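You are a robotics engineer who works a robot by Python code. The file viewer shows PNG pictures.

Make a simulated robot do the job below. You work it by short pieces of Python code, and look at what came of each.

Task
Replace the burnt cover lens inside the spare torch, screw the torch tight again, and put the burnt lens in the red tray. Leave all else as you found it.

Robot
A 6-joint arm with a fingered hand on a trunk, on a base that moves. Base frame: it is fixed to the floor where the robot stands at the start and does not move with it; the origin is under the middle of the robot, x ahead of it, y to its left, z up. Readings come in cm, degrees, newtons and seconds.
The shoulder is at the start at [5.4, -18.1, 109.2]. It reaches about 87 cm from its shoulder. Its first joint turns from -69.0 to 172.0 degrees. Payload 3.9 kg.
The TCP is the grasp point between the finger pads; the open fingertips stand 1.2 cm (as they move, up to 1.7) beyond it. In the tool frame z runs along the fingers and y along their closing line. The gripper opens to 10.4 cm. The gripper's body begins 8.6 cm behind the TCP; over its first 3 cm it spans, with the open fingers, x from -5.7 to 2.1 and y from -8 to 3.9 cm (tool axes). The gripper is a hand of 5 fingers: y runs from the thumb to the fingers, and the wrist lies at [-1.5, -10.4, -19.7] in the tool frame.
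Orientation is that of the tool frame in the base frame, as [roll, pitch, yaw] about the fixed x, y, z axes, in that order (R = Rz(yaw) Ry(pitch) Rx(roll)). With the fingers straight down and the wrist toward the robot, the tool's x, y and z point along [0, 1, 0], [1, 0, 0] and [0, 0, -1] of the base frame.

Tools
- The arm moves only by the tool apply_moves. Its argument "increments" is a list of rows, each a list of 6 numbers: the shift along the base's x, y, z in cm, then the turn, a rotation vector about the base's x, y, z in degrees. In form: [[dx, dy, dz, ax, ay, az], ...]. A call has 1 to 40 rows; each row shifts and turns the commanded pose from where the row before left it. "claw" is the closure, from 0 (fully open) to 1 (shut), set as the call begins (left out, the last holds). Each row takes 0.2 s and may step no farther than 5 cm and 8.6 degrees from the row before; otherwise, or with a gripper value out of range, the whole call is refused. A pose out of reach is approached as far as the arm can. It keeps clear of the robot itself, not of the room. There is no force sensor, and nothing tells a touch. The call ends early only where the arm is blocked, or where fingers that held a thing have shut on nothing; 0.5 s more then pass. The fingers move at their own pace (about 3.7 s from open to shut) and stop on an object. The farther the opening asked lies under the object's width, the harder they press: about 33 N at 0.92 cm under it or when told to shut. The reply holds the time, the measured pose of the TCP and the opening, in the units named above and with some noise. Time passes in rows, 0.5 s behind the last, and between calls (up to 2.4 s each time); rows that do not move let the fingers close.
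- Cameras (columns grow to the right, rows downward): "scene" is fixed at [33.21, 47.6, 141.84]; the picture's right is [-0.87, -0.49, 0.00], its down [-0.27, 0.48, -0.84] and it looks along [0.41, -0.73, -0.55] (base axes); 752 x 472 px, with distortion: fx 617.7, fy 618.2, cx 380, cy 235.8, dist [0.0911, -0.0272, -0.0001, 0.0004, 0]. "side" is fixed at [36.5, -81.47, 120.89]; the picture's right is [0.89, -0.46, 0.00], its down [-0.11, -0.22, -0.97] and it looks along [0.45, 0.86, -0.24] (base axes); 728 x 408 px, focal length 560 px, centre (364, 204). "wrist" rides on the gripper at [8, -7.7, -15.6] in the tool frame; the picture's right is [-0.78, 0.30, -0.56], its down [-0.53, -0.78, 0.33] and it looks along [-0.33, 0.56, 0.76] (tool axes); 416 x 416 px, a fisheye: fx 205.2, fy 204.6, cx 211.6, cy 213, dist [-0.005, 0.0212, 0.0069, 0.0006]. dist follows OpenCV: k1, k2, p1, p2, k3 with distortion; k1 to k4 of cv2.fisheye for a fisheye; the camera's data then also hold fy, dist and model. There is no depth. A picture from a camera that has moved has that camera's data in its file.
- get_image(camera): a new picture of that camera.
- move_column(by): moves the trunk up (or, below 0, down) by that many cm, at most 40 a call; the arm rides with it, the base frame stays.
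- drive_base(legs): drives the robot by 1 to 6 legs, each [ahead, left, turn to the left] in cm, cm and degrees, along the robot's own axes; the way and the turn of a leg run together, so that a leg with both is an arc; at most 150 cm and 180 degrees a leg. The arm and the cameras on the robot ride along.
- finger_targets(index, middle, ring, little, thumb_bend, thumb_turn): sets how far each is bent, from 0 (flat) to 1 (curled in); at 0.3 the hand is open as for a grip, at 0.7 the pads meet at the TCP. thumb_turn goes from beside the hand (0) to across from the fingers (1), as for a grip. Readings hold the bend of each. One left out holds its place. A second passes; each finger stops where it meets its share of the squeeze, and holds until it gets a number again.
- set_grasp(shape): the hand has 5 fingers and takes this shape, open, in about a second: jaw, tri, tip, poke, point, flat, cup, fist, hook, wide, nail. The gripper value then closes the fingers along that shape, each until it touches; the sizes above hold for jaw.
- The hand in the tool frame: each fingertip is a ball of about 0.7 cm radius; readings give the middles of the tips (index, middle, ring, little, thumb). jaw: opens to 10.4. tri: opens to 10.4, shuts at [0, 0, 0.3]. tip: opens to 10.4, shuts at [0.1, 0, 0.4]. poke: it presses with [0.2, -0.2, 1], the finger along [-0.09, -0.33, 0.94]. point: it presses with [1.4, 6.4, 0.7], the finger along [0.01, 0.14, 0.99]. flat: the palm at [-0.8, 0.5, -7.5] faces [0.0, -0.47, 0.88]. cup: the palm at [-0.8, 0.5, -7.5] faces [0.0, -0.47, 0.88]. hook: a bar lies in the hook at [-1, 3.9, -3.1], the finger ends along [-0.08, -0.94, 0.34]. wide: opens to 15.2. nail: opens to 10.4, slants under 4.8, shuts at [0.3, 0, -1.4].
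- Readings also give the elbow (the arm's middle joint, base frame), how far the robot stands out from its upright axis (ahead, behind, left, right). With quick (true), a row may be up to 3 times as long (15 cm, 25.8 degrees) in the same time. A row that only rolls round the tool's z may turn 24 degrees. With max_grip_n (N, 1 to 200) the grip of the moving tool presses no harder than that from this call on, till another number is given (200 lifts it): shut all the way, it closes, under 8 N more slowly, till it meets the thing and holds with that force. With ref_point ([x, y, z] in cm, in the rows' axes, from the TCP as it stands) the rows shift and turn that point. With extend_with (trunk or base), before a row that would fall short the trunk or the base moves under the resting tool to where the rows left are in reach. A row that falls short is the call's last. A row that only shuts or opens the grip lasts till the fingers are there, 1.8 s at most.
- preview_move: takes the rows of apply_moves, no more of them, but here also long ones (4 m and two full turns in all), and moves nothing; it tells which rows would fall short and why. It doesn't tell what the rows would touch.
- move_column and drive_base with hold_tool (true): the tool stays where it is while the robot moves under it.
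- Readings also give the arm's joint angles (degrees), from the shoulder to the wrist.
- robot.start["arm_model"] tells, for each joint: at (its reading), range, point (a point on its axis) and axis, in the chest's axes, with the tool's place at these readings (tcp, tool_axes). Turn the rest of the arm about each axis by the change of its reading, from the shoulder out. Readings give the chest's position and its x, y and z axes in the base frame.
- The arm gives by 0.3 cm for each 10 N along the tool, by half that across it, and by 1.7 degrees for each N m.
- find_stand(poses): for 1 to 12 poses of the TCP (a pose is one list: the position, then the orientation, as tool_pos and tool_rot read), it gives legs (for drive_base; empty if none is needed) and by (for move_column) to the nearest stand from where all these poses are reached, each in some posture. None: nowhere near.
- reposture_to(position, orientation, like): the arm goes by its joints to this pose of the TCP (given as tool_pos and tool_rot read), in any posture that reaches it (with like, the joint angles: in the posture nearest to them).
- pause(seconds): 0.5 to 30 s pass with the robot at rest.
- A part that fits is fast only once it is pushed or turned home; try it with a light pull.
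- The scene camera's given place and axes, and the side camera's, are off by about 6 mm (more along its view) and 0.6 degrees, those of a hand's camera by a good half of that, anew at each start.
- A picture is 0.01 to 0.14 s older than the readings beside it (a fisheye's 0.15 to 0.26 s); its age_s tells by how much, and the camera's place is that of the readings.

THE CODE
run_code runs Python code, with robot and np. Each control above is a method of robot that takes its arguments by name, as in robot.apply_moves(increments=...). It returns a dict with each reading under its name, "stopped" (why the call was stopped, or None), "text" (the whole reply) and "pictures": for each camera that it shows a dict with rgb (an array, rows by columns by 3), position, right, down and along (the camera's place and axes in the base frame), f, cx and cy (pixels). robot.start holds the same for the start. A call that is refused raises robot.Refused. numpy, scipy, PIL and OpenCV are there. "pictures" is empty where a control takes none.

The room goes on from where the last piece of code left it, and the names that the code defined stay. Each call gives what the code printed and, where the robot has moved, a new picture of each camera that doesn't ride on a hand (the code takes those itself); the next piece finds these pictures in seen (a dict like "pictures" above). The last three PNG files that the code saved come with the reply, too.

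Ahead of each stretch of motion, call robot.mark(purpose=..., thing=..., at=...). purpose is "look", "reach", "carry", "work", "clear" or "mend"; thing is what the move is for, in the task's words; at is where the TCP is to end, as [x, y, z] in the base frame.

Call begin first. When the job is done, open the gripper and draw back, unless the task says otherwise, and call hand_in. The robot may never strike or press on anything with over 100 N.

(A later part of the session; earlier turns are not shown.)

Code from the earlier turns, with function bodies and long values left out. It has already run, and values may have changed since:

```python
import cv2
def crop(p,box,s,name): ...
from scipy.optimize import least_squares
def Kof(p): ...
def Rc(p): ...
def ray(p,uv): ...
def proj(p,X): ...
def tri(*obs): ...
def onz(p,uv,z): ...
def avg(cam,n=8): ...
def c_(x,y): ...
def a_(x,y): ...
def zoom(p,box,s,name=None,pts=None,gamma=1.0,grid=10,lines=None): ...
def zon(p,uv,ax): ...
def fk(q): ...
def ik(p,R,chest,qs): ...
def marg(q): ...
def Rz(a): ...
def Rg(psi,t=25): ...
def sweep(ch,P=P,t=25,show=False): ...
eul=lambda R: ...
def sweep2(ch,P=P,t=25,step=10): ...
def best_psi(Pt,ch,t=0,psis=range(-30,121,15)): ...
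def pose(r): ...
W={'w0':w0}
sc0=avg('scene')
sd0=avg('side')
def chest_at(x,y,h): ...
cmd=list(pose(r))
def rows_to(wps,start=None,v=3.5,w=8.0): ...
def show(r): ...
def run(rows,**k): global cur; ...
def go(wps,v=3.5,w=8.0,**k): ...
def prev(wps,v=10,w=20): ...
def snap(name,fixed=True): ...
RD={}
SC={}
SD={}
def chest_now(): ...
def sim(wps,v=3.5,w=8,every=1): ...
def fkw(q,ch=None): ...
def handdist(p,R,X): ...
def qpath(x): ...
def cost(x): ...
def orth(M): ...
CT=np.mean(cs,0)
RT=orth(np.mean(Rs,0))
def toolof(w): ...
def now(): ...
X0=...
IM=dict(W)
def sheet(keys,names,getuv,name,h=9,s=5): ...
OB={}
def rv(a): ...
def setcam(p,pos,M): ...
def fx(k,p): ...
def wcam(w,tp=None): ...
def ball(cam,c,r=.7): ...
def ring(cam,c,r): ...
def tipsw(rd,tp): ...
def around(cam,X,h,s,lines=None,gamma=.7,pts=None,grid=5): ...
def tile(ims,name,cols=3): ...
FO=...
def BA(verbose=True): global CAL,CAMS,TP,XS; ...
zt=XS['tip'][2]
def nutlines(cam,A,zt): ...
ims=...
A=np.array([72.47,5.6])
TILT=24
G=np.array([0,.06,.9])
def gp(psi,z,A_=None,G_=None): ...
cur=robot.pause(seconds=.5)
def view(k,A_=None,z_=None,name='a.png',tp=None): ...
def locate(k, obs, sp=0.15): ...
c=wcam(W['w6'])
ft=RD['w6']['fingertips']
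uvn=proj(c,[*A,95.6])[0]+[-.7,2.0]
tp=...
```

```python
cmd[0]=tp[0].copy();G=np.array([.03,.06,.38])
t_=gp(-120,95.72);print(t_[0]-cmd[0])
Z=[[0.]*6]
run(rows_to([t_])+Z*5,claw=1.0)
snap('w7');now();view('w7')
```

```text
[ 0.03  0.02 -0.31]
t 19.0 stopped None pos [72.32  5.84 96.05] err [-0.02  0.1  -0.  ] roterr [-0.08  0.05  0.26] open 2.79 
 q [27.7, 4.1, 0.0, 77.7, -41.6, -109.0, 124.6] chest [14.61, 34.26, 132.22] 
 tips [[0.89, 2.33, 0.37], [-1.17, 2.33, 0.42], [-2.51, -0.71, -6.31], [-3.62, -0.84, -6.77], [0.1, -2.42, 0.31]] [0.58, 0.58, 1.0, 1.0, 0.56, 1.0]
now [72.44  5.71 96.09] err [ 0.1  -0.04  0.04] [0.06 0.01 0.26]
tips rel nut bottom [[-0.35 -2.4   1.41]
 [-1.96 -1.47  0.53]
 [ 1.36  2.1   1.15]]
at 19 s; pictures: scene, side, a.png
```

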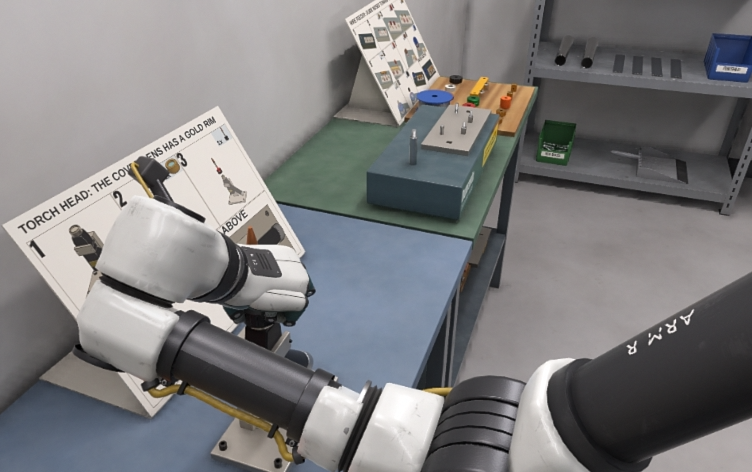

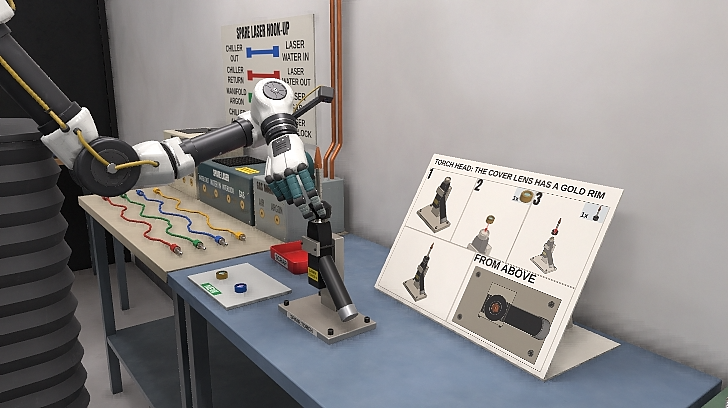

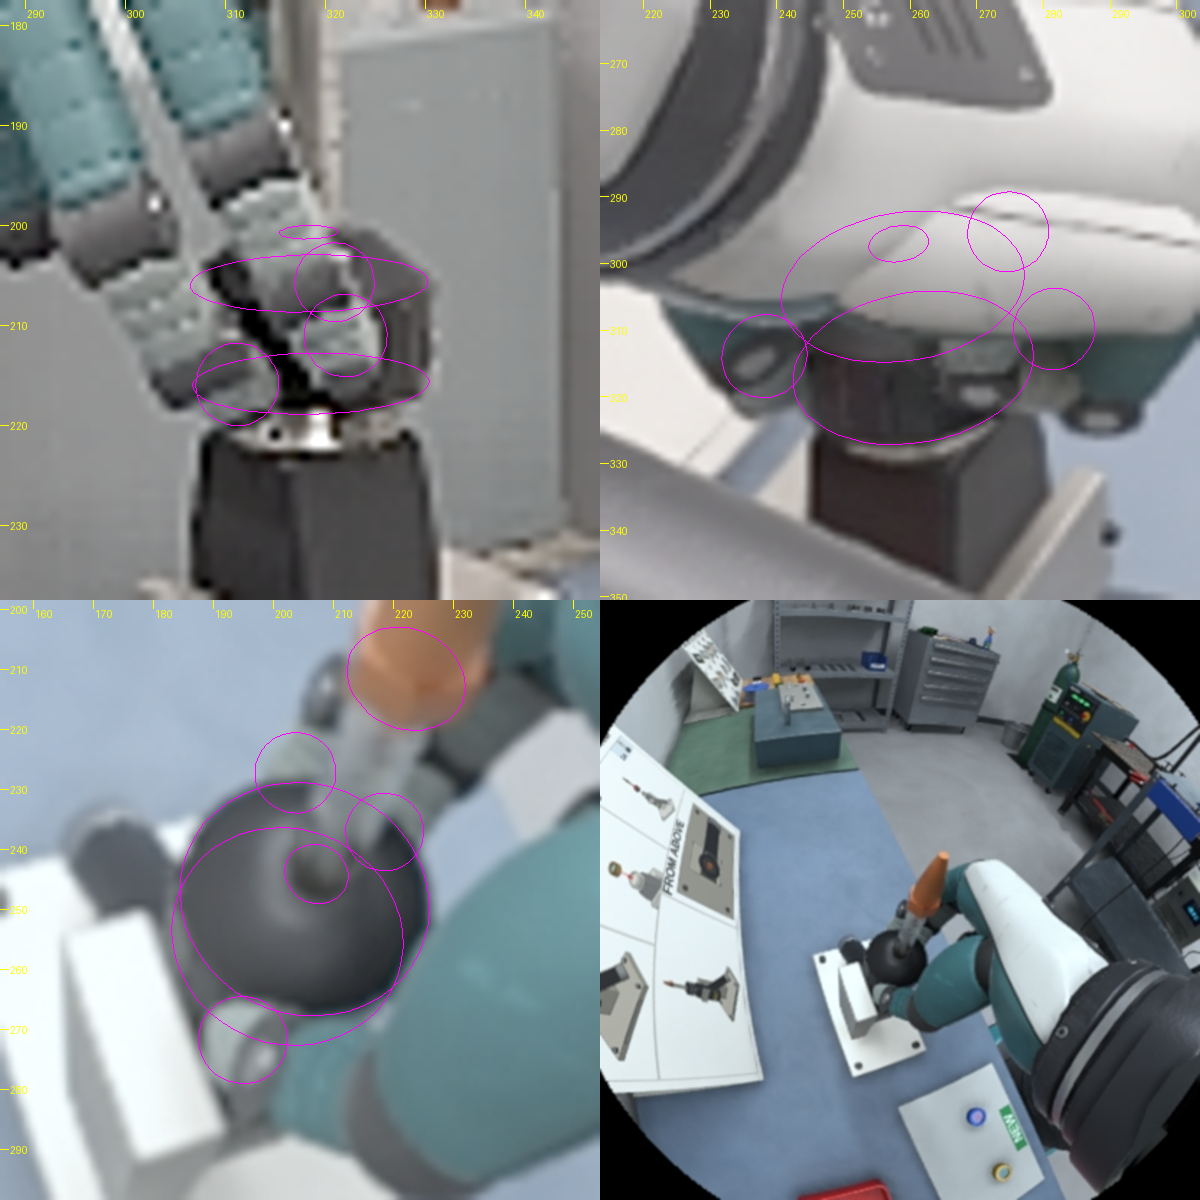

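```python
robot.mark(purpose='work',thing='nozzle nut of the spare torch (unscrew)',at=[72.8,5.4,96.2])
def turn(a0,a1,z0,z1,step=7.5,**k):
    m=int(np.ceil(abs(a1-a0)/step))
    return go([gp(a0+(a1-a0)*i/m,z0+(z1-z0)*i/m) for i in range(1,m+1)],w=8.5,**k)
turn(-120,-45,95.72,95.77,step=6.25)
snap('w8');now();view('w8')
def tipshift(k):
    out=[]
    for ref,im,cam,hw,hh in[(sd0,SD[k],'sd',7,13),(sc0,SC[k],'sc',10,19)]:
        u,v=np.round(proj(CAMS[cam],[72.47,5.6,105])[0]).astype(int)
        def feat(p):
            a=p['rgb'].astype(np.float32);return cv2.resize(np.clip(a[...,0]-a[...,2]-20,0,None)[v-hh-20:v+hh+20,u-hw-20:u+hw+20],None,fx=10,fy=10,interpolation=cv2.INTER_CUBIC)
        m=cv2.matchTemplate(feat(im),feat(ref)[200:-200,200:-200],cv2.TM_CCOEFF_NORMED);_,mx,_,l=cv2.minMaxLoc(m)
        d=(np.array(l)-200)/10;dz=(proj(CAMS[cam],[72.47,5.6,106])-proj(CAMS[cam],[72.47,5.6,105]))[0]
        print(cam,'shift px',d,'score',round(mx,2),'rise',round(d[1]/dz[1],3))
tipshift('w8')
```

```text
t 21.7 stopped None pos [72.32  5.55 96.11] err [0.02 0.04 0.01] roterr [-0.41  0.02 -0.32] open 2.65 
 q [2.3, 28.8, 0.0, 110.2, 4.1, -75.0, 73.8] chest [14.45, 34.16, 132.25] 
 tips [[0.86, 2.41, 0.33], [-0.97, 2.28, 0.39], [-2.48, -0.52, -6.56], [-3.69, -0.58, -7.02], [0.1, -2.42, 0.31]] [0.57, 0.58, 1.0, 1.0, 0.56, 1.0]
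now [72.41  5.55 96.03] err [ 0.11  0.04 -0.07] [-0.22 -0.02 -0.28]
tips rel nut bottom [[ 2.29 -1.11  1.39]
 [ 1.03 -2.18  0.59]
 [-1.6   1.83  1.08]]
sd shift px [ 2.6 19.3] score 1.0 rise -3.29
sc shift px [-0.2  0. ] score 0.97 rise -0.0
at 22 s; pictures: scene, side, a.png
```

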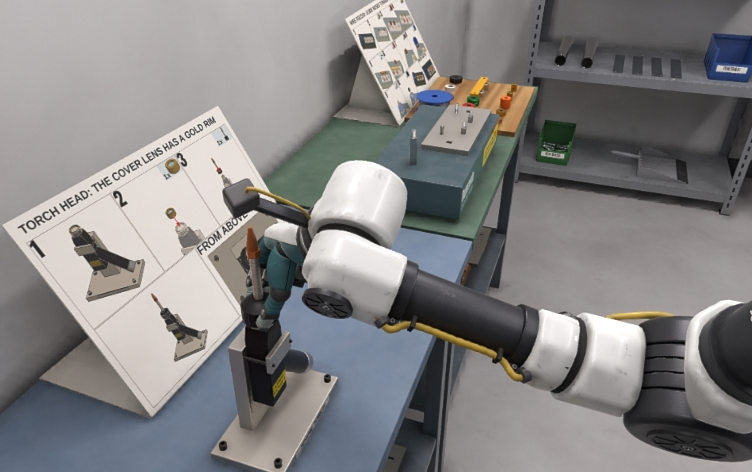

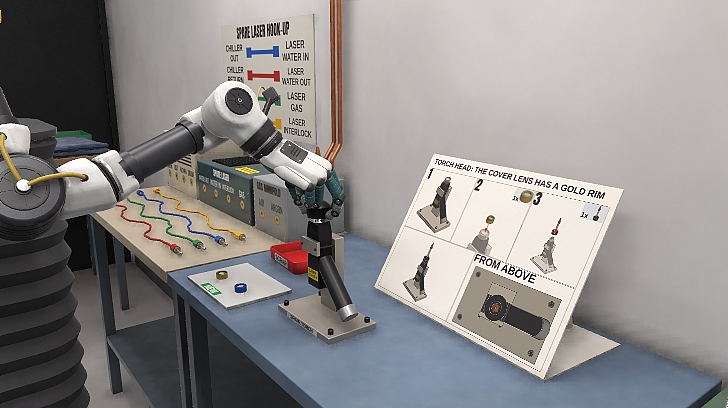

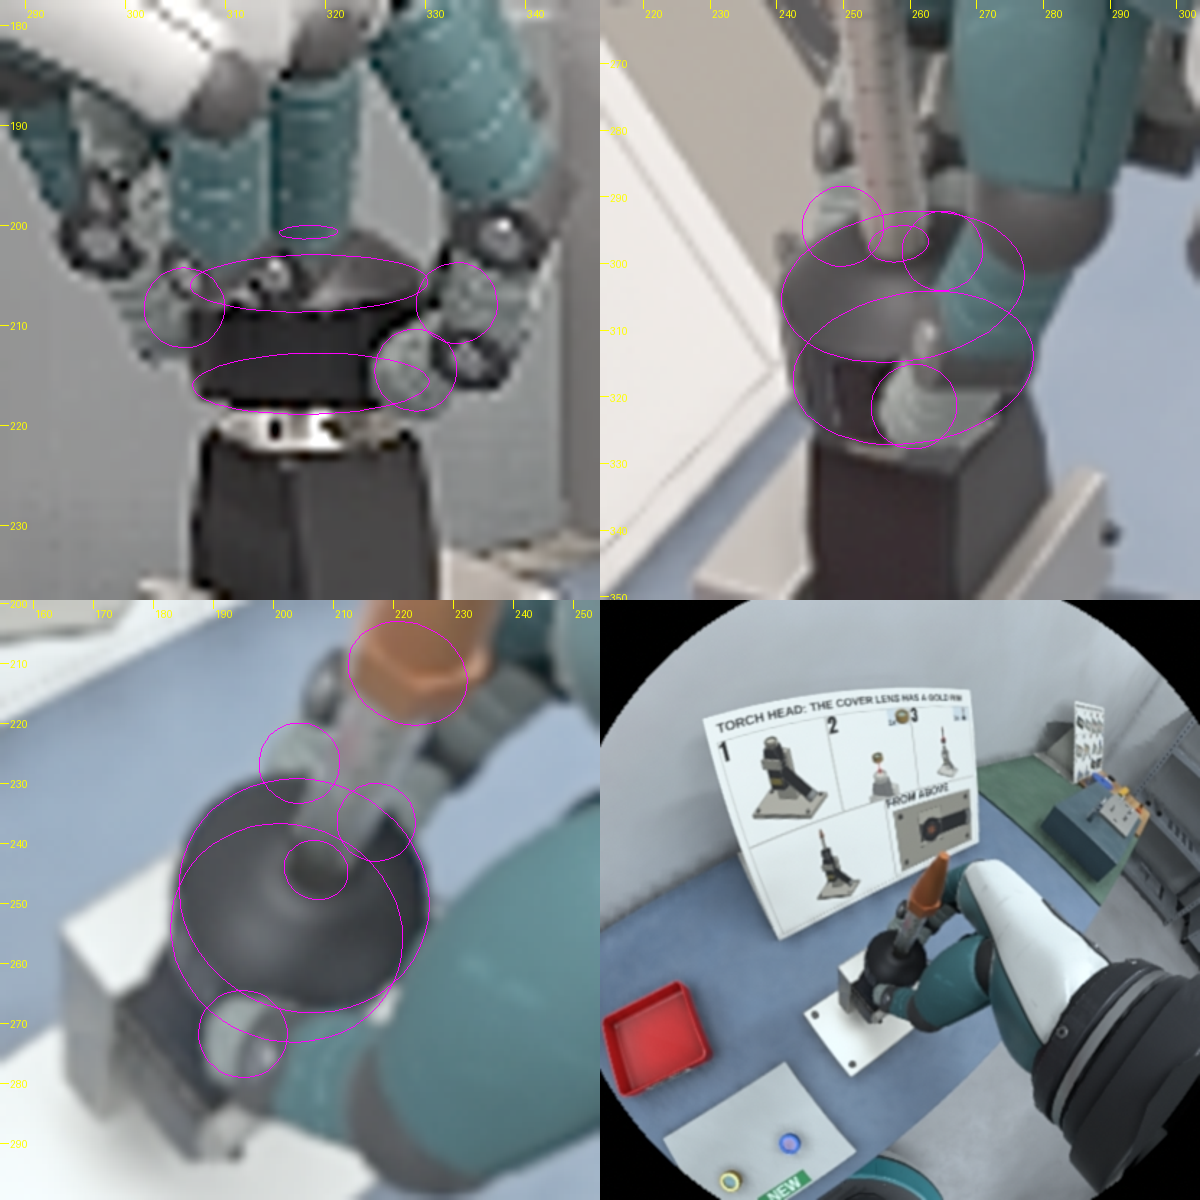

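```python
tile([zoom(p,(235,220,280,335),9,gamma=.8) for p in(sc0,SC['w8'])],'a.png')
tile([zoom(W[k],(180,165,255,280),7,gamma=.8) for k in('w7','w8')],'b.png')
```

```text
at 22 s; pictures: a.png, b.png
```

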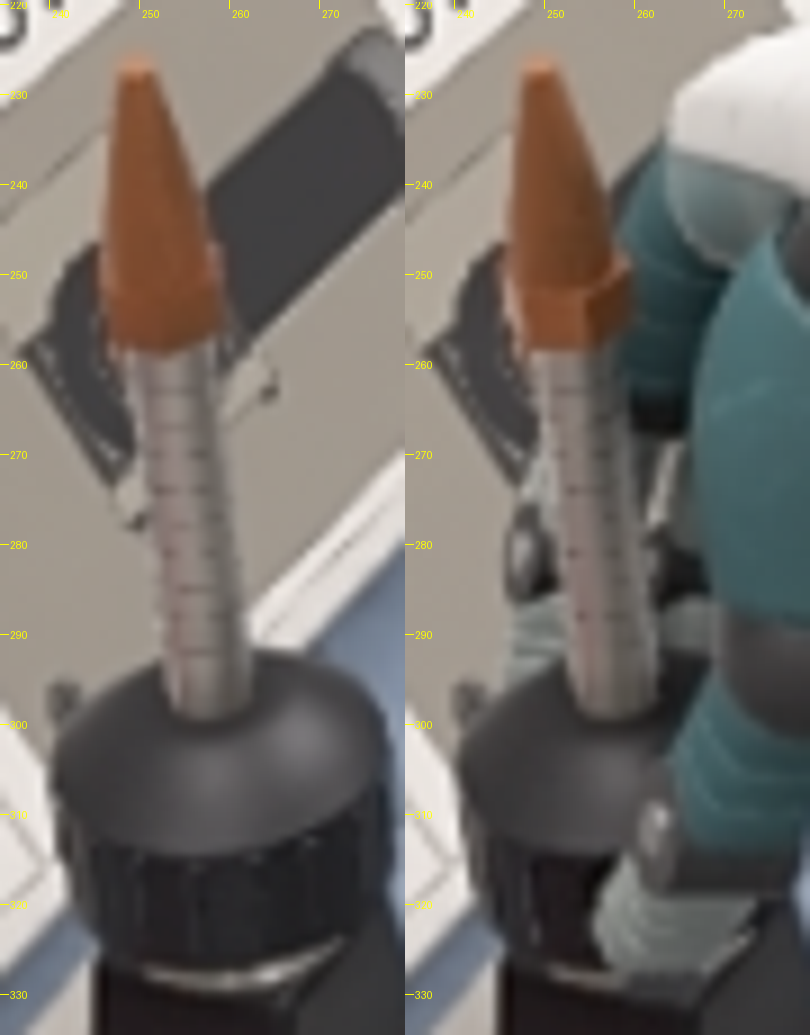

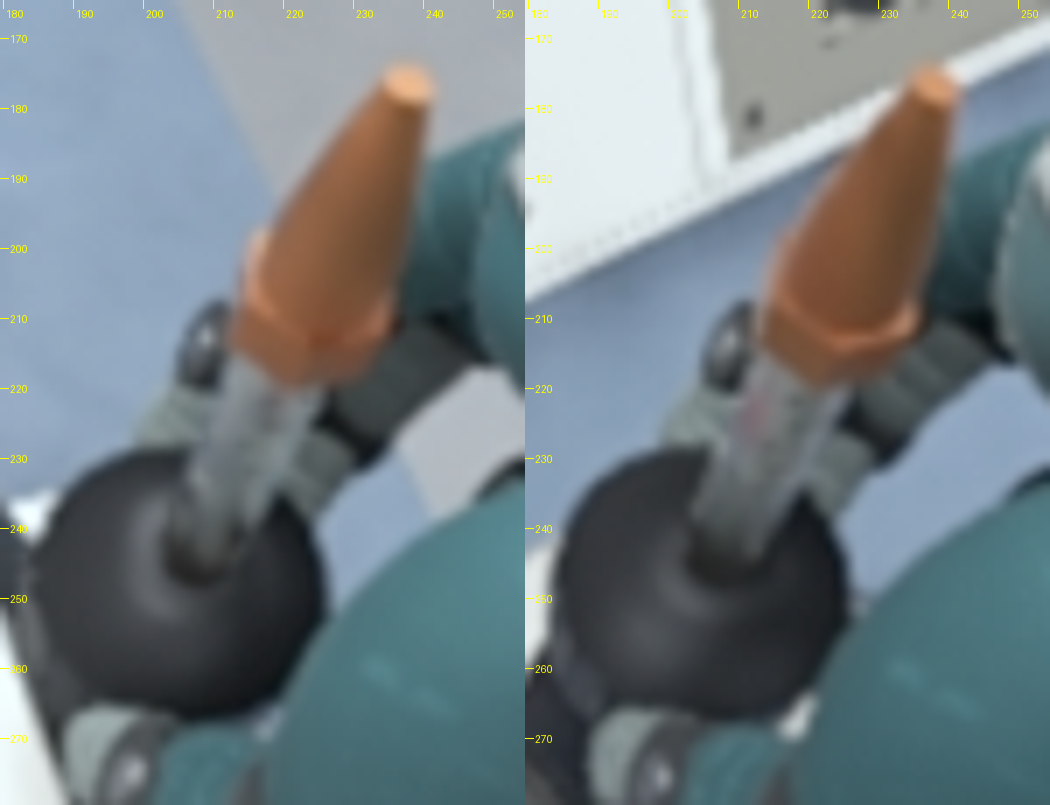

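```python
turn(-45,62,95.77,95.82)
snap('w9');now();view('w9');tipshift('w9')
tile([zoom(W[k],(180,165,255,280),5,gamma=.8) for k in('w7','w8','w9')],'b.png')
```

```text
t 25.0 stopped None pos [72.6   5.55 96.16] err [-0.    0.09  0.01] roterr [0.21 0.   0.02] open 2.68 
 q [43.6, 35.7, 0.0, 53.1, 69.9, -104.8, -52.9] chest [14.56, 34.26, 132.24] 
 tips [[0.72, 2.28, 0.35], [-0.98, 2.37, 0.31], [-2.48, -0.52, -6.56], [-3.69, -0.58, -7.02], [-0.13, -2.4, 0.36]] [0.57, 0.57, 1.0, 1.0, 0.58, 1.0]
now [72.56  5.41 96.09] err [-0.04 -0.05 -0.07] [ 0.12 -0.07 -0.02]
tips rel nut bottom [[ 0.45  2.2   1.37]
 [ 1.88  1.54  0.71]
 [-1.06 -2.3   1.  ]]
sd shift px [-12.4 -14.7] score 0.98 rise 2.506
sc shift px [-17.4 -13. ] score 1.0 rise 1.651
at 25 s; pictures: scene, side, a.png, b.png
```

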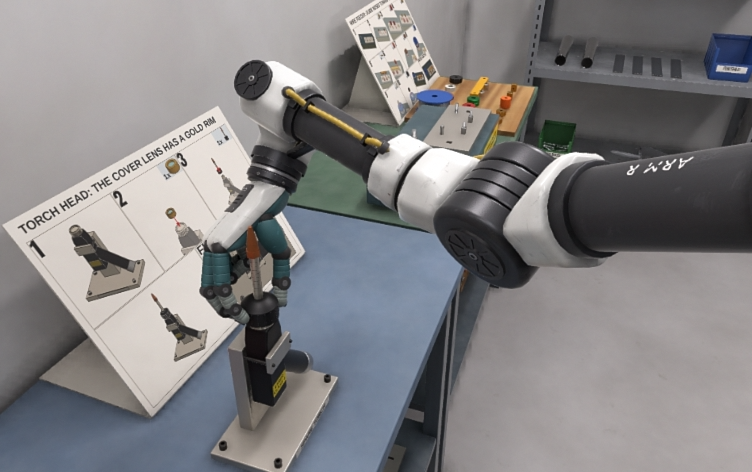

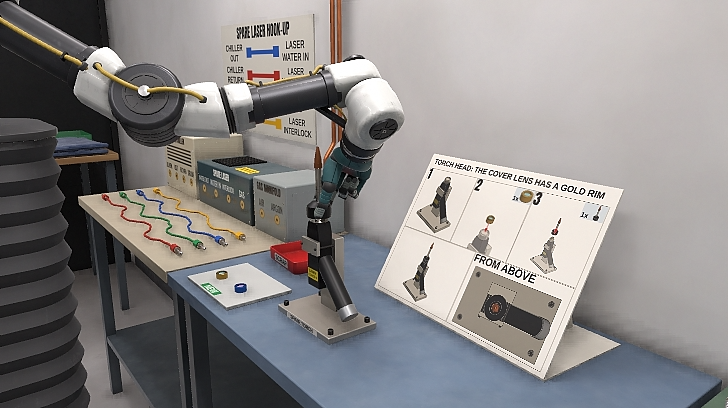

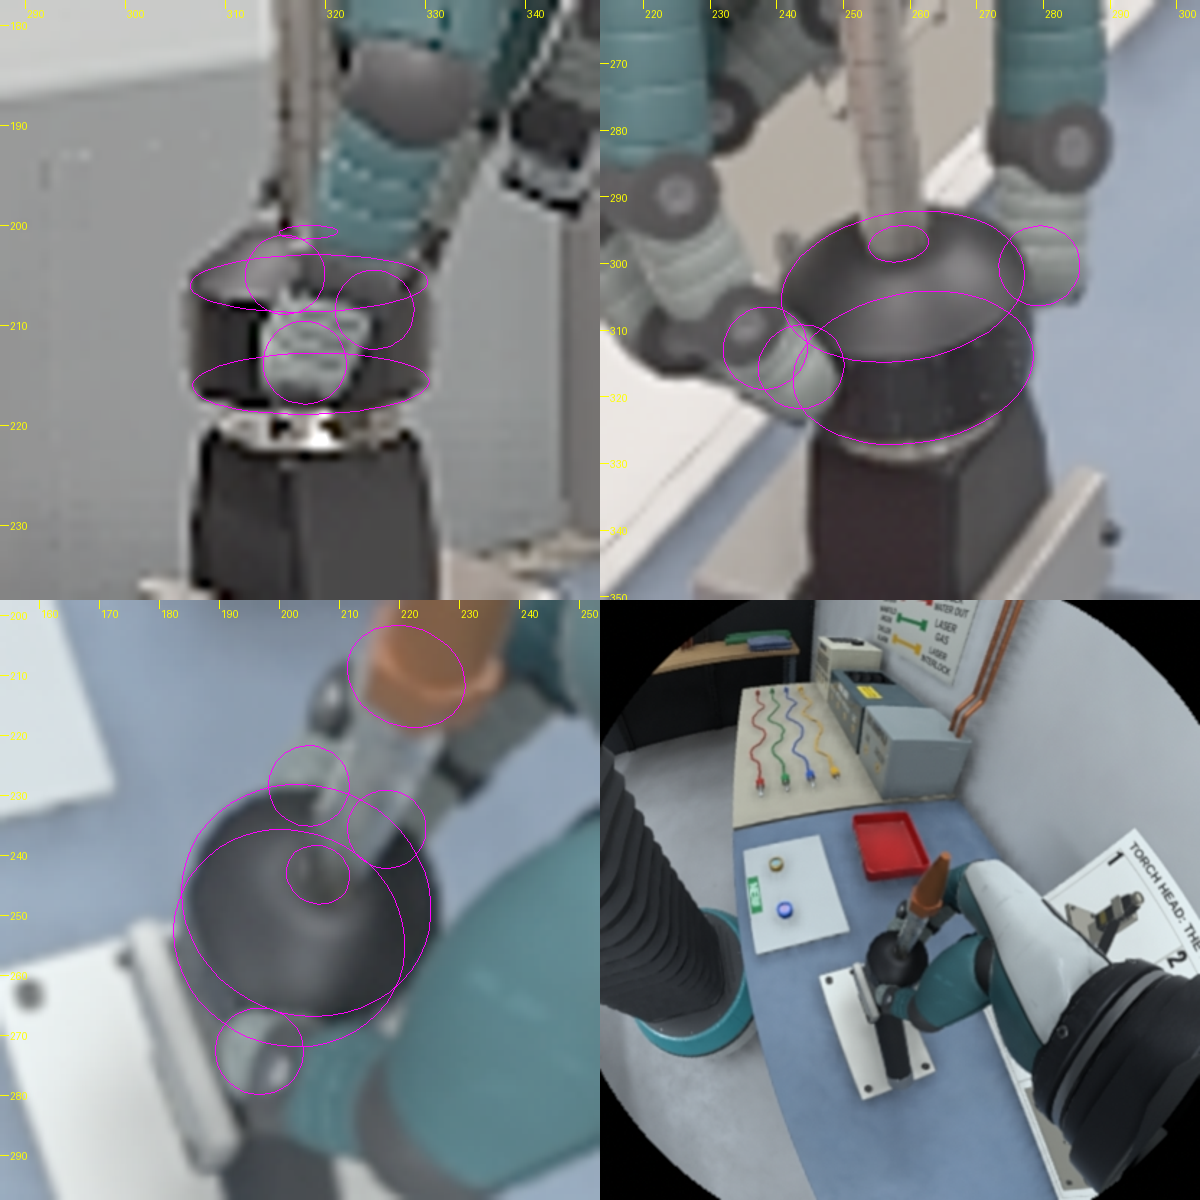

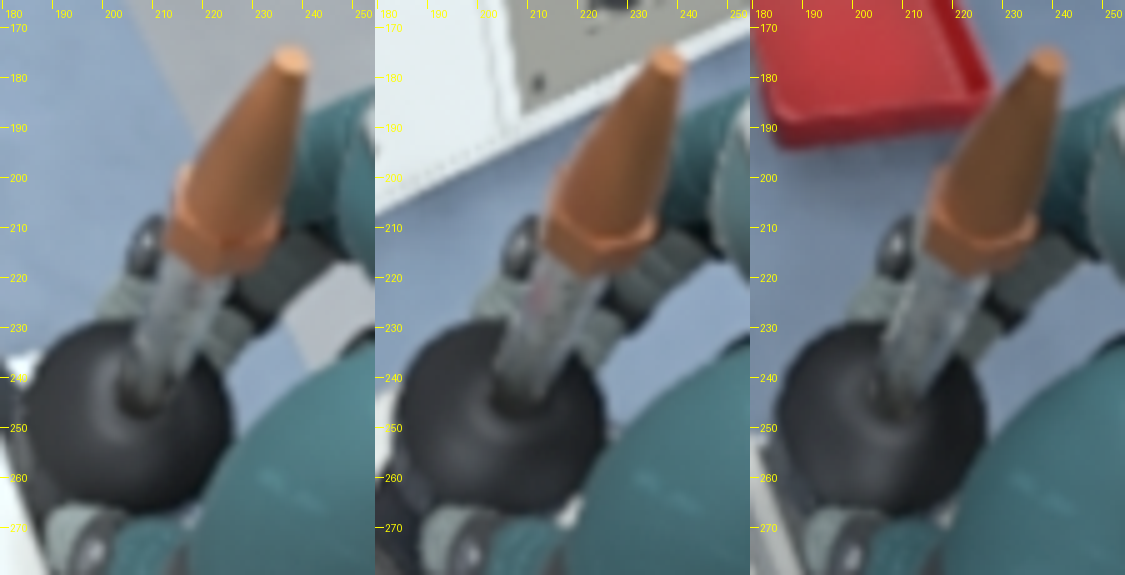

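```python
def tipshift(k):
    for ref,im,cam,hw,hh in[(sd0,SD[k],'sd',5,13),(sc0,SC[k],'sc',10,19)]:
        u,v=np.round(proj(CAMS[cam],[72.47,5.6,105])[0]).astype(int)
        def feat(p):
            a=p['rgb'].astype(np.float32);return cv2.resize(np.clip(a[...,0]-a[...,1]-12,0,25)[v-hh-20:v+hh+20,u-hw-8:u+hw+8],None,fx=10,fy=10,interpolation=cv2.INTER_CUBIC)
        m=cv2.matchTemplate(feat(im),feat(ref)[200:-200,80:-80],cv2.TM_SQDIFF_NORMED);mx,_,l,_=cv2.minMaxLoc(m)
        d=(np.array(l)-[80,200])/10;dz=(proj(CAMS[cam],[72.47,5.6,106])-proj(CAMS[cam],[72.47,5.6,105]))[0]
        print(k,cam,'shift px',d,'diff',round(mx,2),'rise',round(d[1]/dz[1],3))
tipshift('w9')
go([gp(62,96.04)],v=.12)
snap('w10');tipshift('w10');view('w10')
```

```text
w9 sd shift px [-0.2 -0.4] diff 0.15 rise 0.068
w9 sc shift px [0.2 0.2] diff 0.03 rise -0.025
t 25.5 stopped None pos [72.6   5.54 96.17] err [-0.    0.08 -0.2 ] roterr [0.21 0.   0.02] open 2.68 
 q [43.6, 35.7, 0.0, 53.2, 69.8, -104.8, -52.8] chest [14.55, 34.21, 132.23] 
 tips [[0.82, 2.4, 0.39], [-0.98, 2.37, 0.31], [-2.48, -0.52, -6.56], [-3.69, -0.58, -7.02], [-0.13, -2.4, 0.36]] [0.57, 0.57, 1.0, 1.0, 0.58, 1.0]
w10 sd shift px [-0.3 -0.3] diff 0.14 rise 0.051
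w10 sc shift px [0.2 0.2] diff 0.03 rise -0.025
tips rel nut bottom [[ 0.41  2.34  1.39]
 [ 1.88  1.52  0.73]
 [-1.06 -2.31  1.02]]
at 26 s; pictures: scene, side, a.png
```

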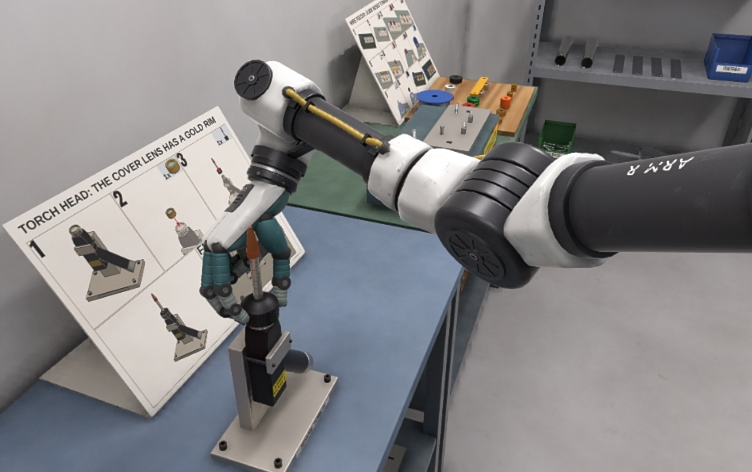

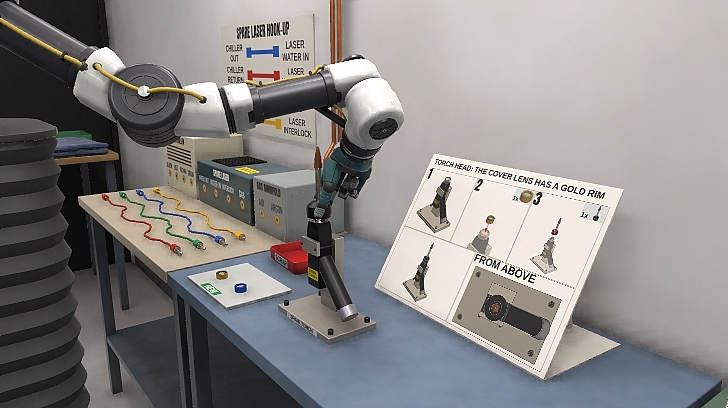

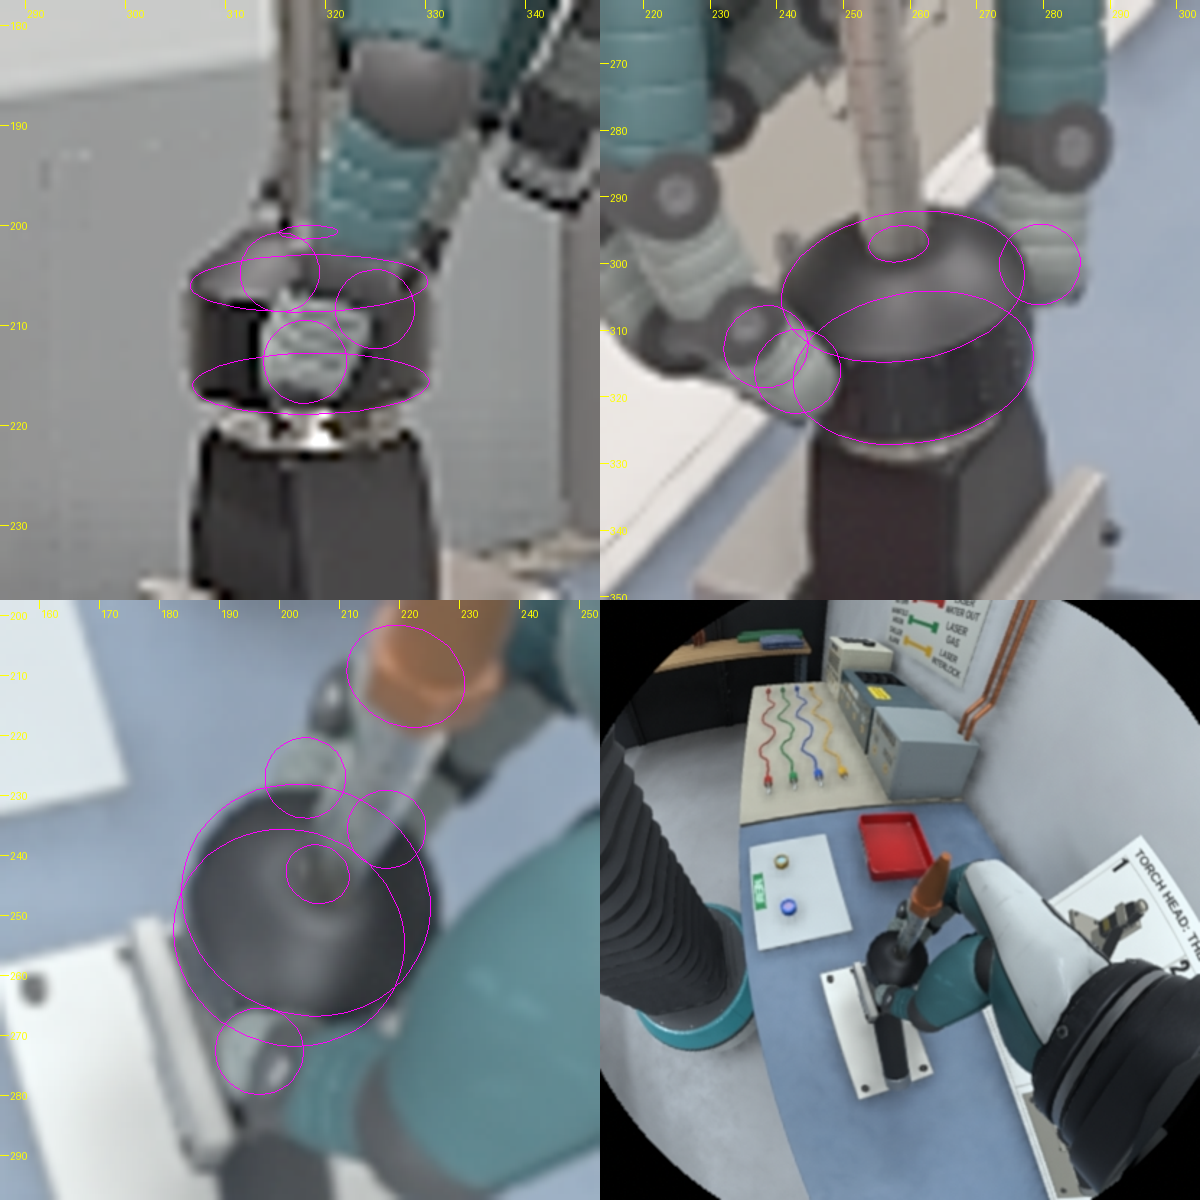

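```python
def turn(a0,a1,z0,z1,step=7.5,tail=1,head=0,**k):
    D=abs(a1-a0);m=int(np.ceil(D/step+1));wt=np.ones(m);wt[0]=wt[-1]=.5;s=np.cumsum(wt)/wt.sum()
    return run(Z*head+rows_to([gp(a0+(a1-a0)*u,z0+(z1-z0)*u) for u in s],w=8.59)+Z*tail,**k)
robot.mark(purpose='reach',thing='nozzle nut of the spare torch (next stroke)',at=[72.3,5.7,96.15])
run(rows_to([gp(62,95.82)])+Z*2,claw=.40)
if cur['opening']>5:
    turn(62,-120,95.82,95.82,step=8.4)
    snap('w11');view('w11')
```

```text
t 26.6 stopped None pos [72.35  5.5  96.08] err [-0.25  0.04 -0.07] roterr [0.09 0.18 0.  ] open 6.48 
 q [43.6, 35.6, 0.0, 53.0, 69.7, -104.8, -52.8] chest [14.47, 34.26, 132.33] 
 tips [[0.92, 3.89, 0.47], [-0.94, 3.94, 0.37], [-2.54, -0.72, -5.89], [-3.56, -0.81, -6.52], [-0.02, -4.0, 0.28]] [0.45, 0.45, 0.98, 0.99, 0.46, 1.0]
t 31.6 stopped None pos [72.14  5.76 96.03] err [-0.2   0.02 -0.12] roterr [-0.34 -0.04 -0.12] open 6.3 
 q [27.8, 4.0, 0.0, 77.5, -41.8, -109.2, 124.8] chest [14.44, 34.37, 132.2] 
 tips [[0.88, 3.8, 0.4], [-0.83, 3.97, 0.35], [-2.53, -0.72, -5.58], [-3.64, -0.77, -6.24], [0.11, -3.87, 0.29]] [0.46, 0.46, 0.95, 0.96, 0.46, 0.99]
tips rel nut bottom [[-1.25 -3.51  1.27]
 [-2.71 -2.87  0.62]
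 [ 1.94  3.5   1.04]]
at 32 s; pictures: scene, side, a.png
```

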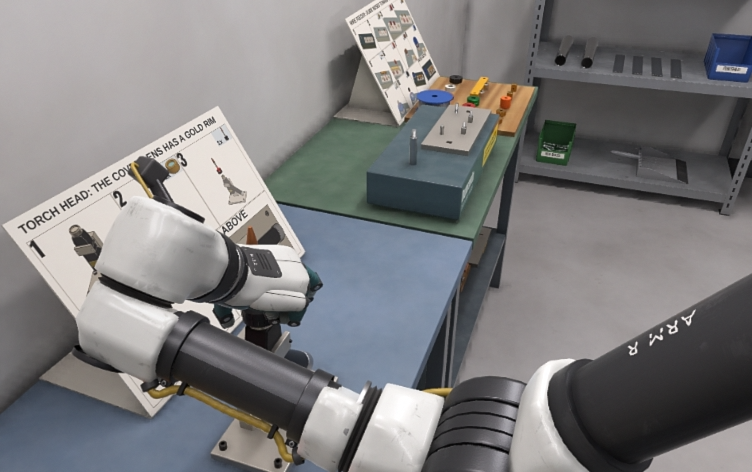

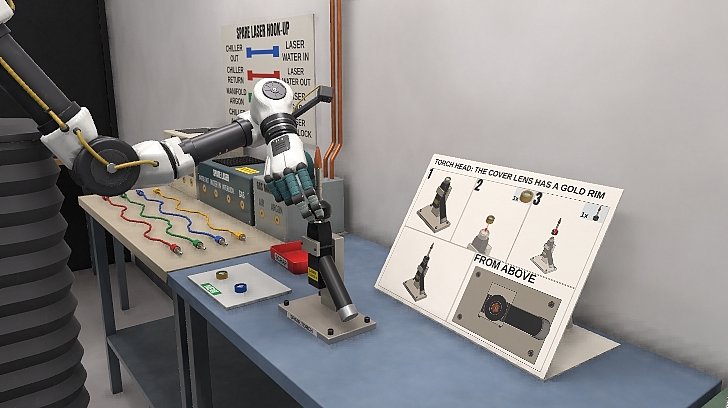

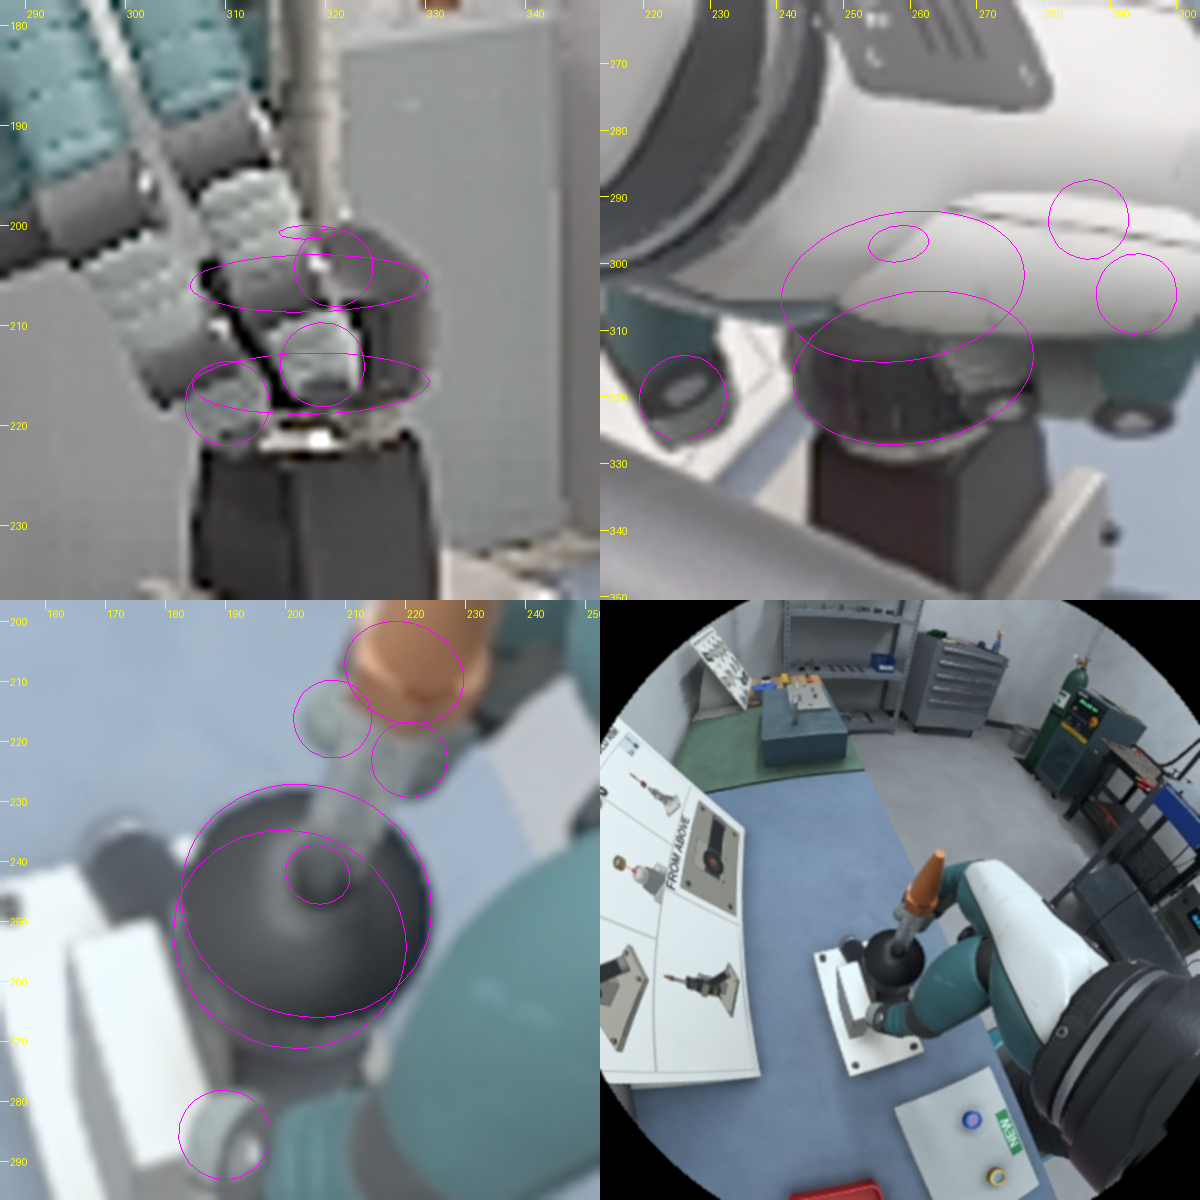

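```python
cmd[0]=cmd[0]+np.array([-.09,0,-.12])
robot.mark(purpose='work',thing='nozzle nut of the spare torch (unscrew)',at=[72.5,5.5,96.3])
run(rows_to([gp(-120,95.85)])+Z*3,claw=1.0)
snap('w12')
turn(-120,-12,95.85,96.02)
snap('w13');view('w13');tipshift('w13')
tile([zoom(W[k],(180,165,255,280),5,gamma=.8) for k in('w7','w12','w13')],'b.png')
```

```text
t 33.1 stopped None pos [72.19  5.88 96.35] err [-0.15  0.14  0.17] roterr [-0.21  0.    0.22] open 3.48 
 q [27.9, 4.1, 0.0, 77.5, -41.8, -109.3, 124.5] chest [14.39, 34.34, 132.19] 
 tips [[0.94, 2.42, 0.45], [-0.93, 2.33, 0.36], [-2.53, -0.72, -5.58], [-3.55, -0.83, -6.31], [-0.02, -2.65, 0.31]] [0.57, 0.57, 0.96, 0.97, 0.56, 1.0]
t 36.7 stopped None pos [72.47  5.52 96.39] err [0.1  0.09 0.04] roterr [-0.23 -0.14  0.42] open 2.74 
 q [-1.1, 47.6, 0.0, 107.2, 41.9, -57.5, 45.3] chest [14.56, 34.13, 132.32] 
 tips [[0.76, 2.39, 0.4], [-0.93, 2.33, 0.36], [-2.46, -0.36, -6.49], [-3.72, -0.66, -6.92], [-0.03, -2.45, 0.34]] [0.57, 0.57, 1.0, 1.0, 0.58, 1.0]
tips rel nut bottom [[ 2.39  0.27  1.61]
 [ 2.02 -1.25  0.96]
 [-2.5   0.51  1.33]]
w13 sd shift px [ -8. -20.] diff 1.0 rise 3.41
w13 sc shift px [ 0.  -0.6] diff 0.06 rise 0.076
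at 37 s; pictures: scene, side, a.png, b.png
```

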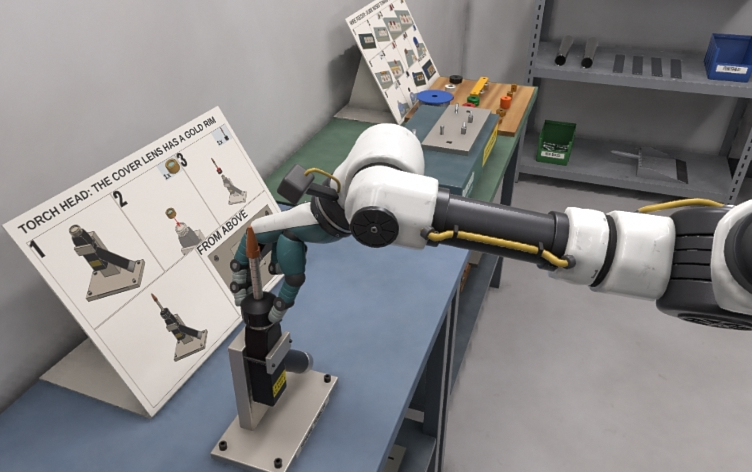

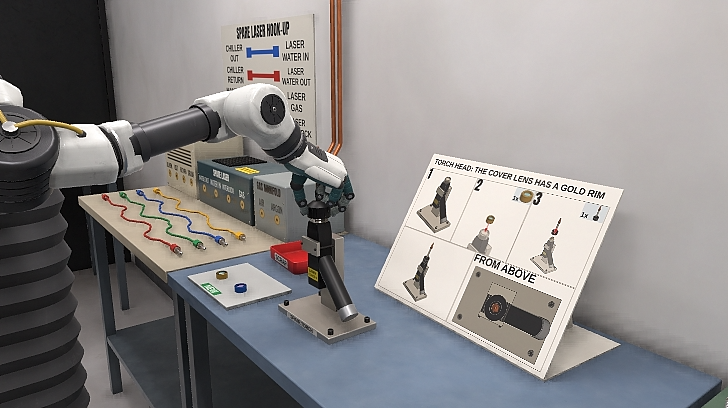

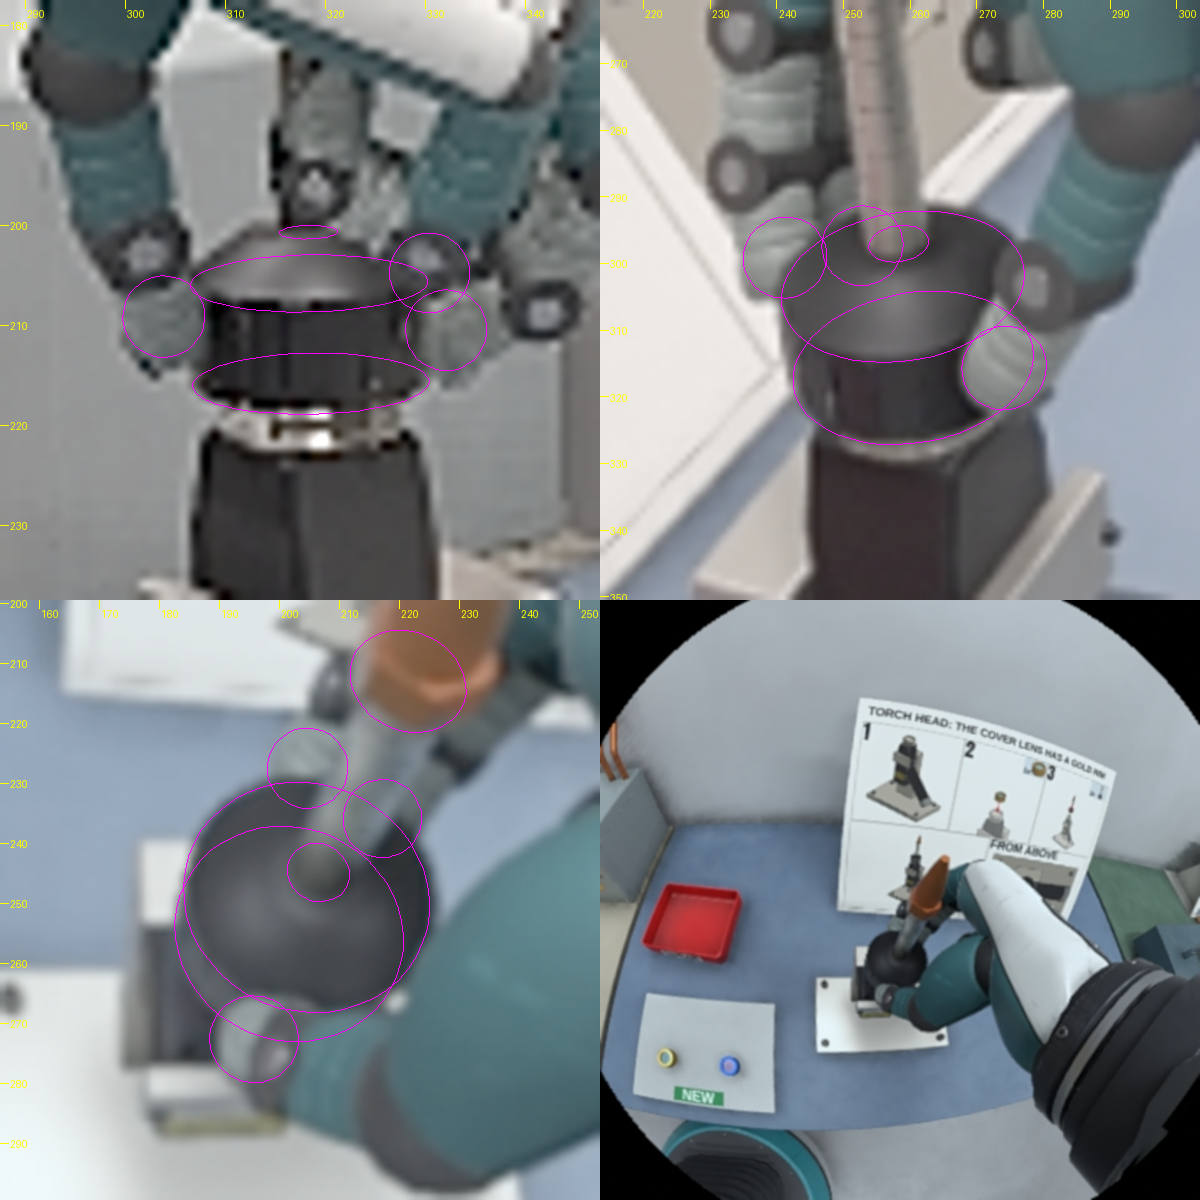

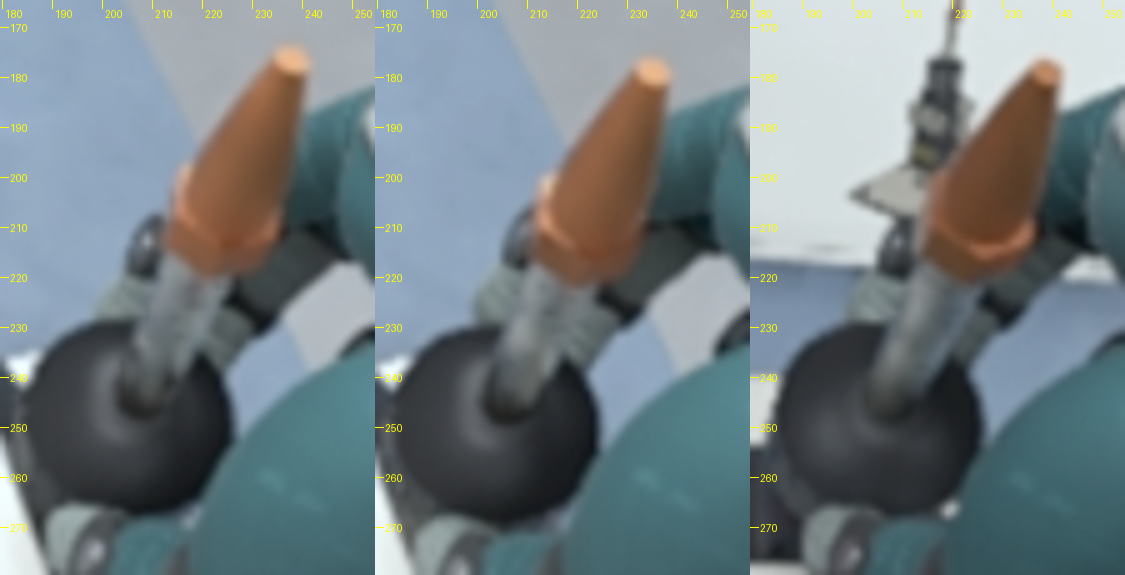

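```python
run(rows_to([gp(-12,96.32)],v=.16)+Z)
snap('w14');view('w14');tipshift('w14')
```

```text
t 37.4 stopped None pos [72.47  5.53 96.43] err [ 0.1   0.1  -0.22] roterr [-0.18  0.13  0.34] open 2.74 
 q [-1.1, 47.7, 0.0, 107.3, 42.1, -57.7, 45.4] chest [14.58, 34.01, 132.24] 
 tips [[0.76, 2.39, 0.4], [-0.93, 2.33, 0.36], [-2.46, -0.36, -6.49], [-3.72, -0.66, -6.92], [-0.18, -2.43, 0.29]] [0.57, 0.57, 1.0, 1.0, 0.58, 1.0]
tips rel nut bottom [[ 2.33  0.28  1.67]
 [ 1.96 -1.24  1.03]
 [-2.58  0.35  1.39]]
w14 sd shift px [ -8. -20.] diff 1.0 rise 3.41
w14 sc shift px [-0.1 -0.6] diff 0.06 rise 0.076
at 37 s; pictures: scene, side, a.png
```

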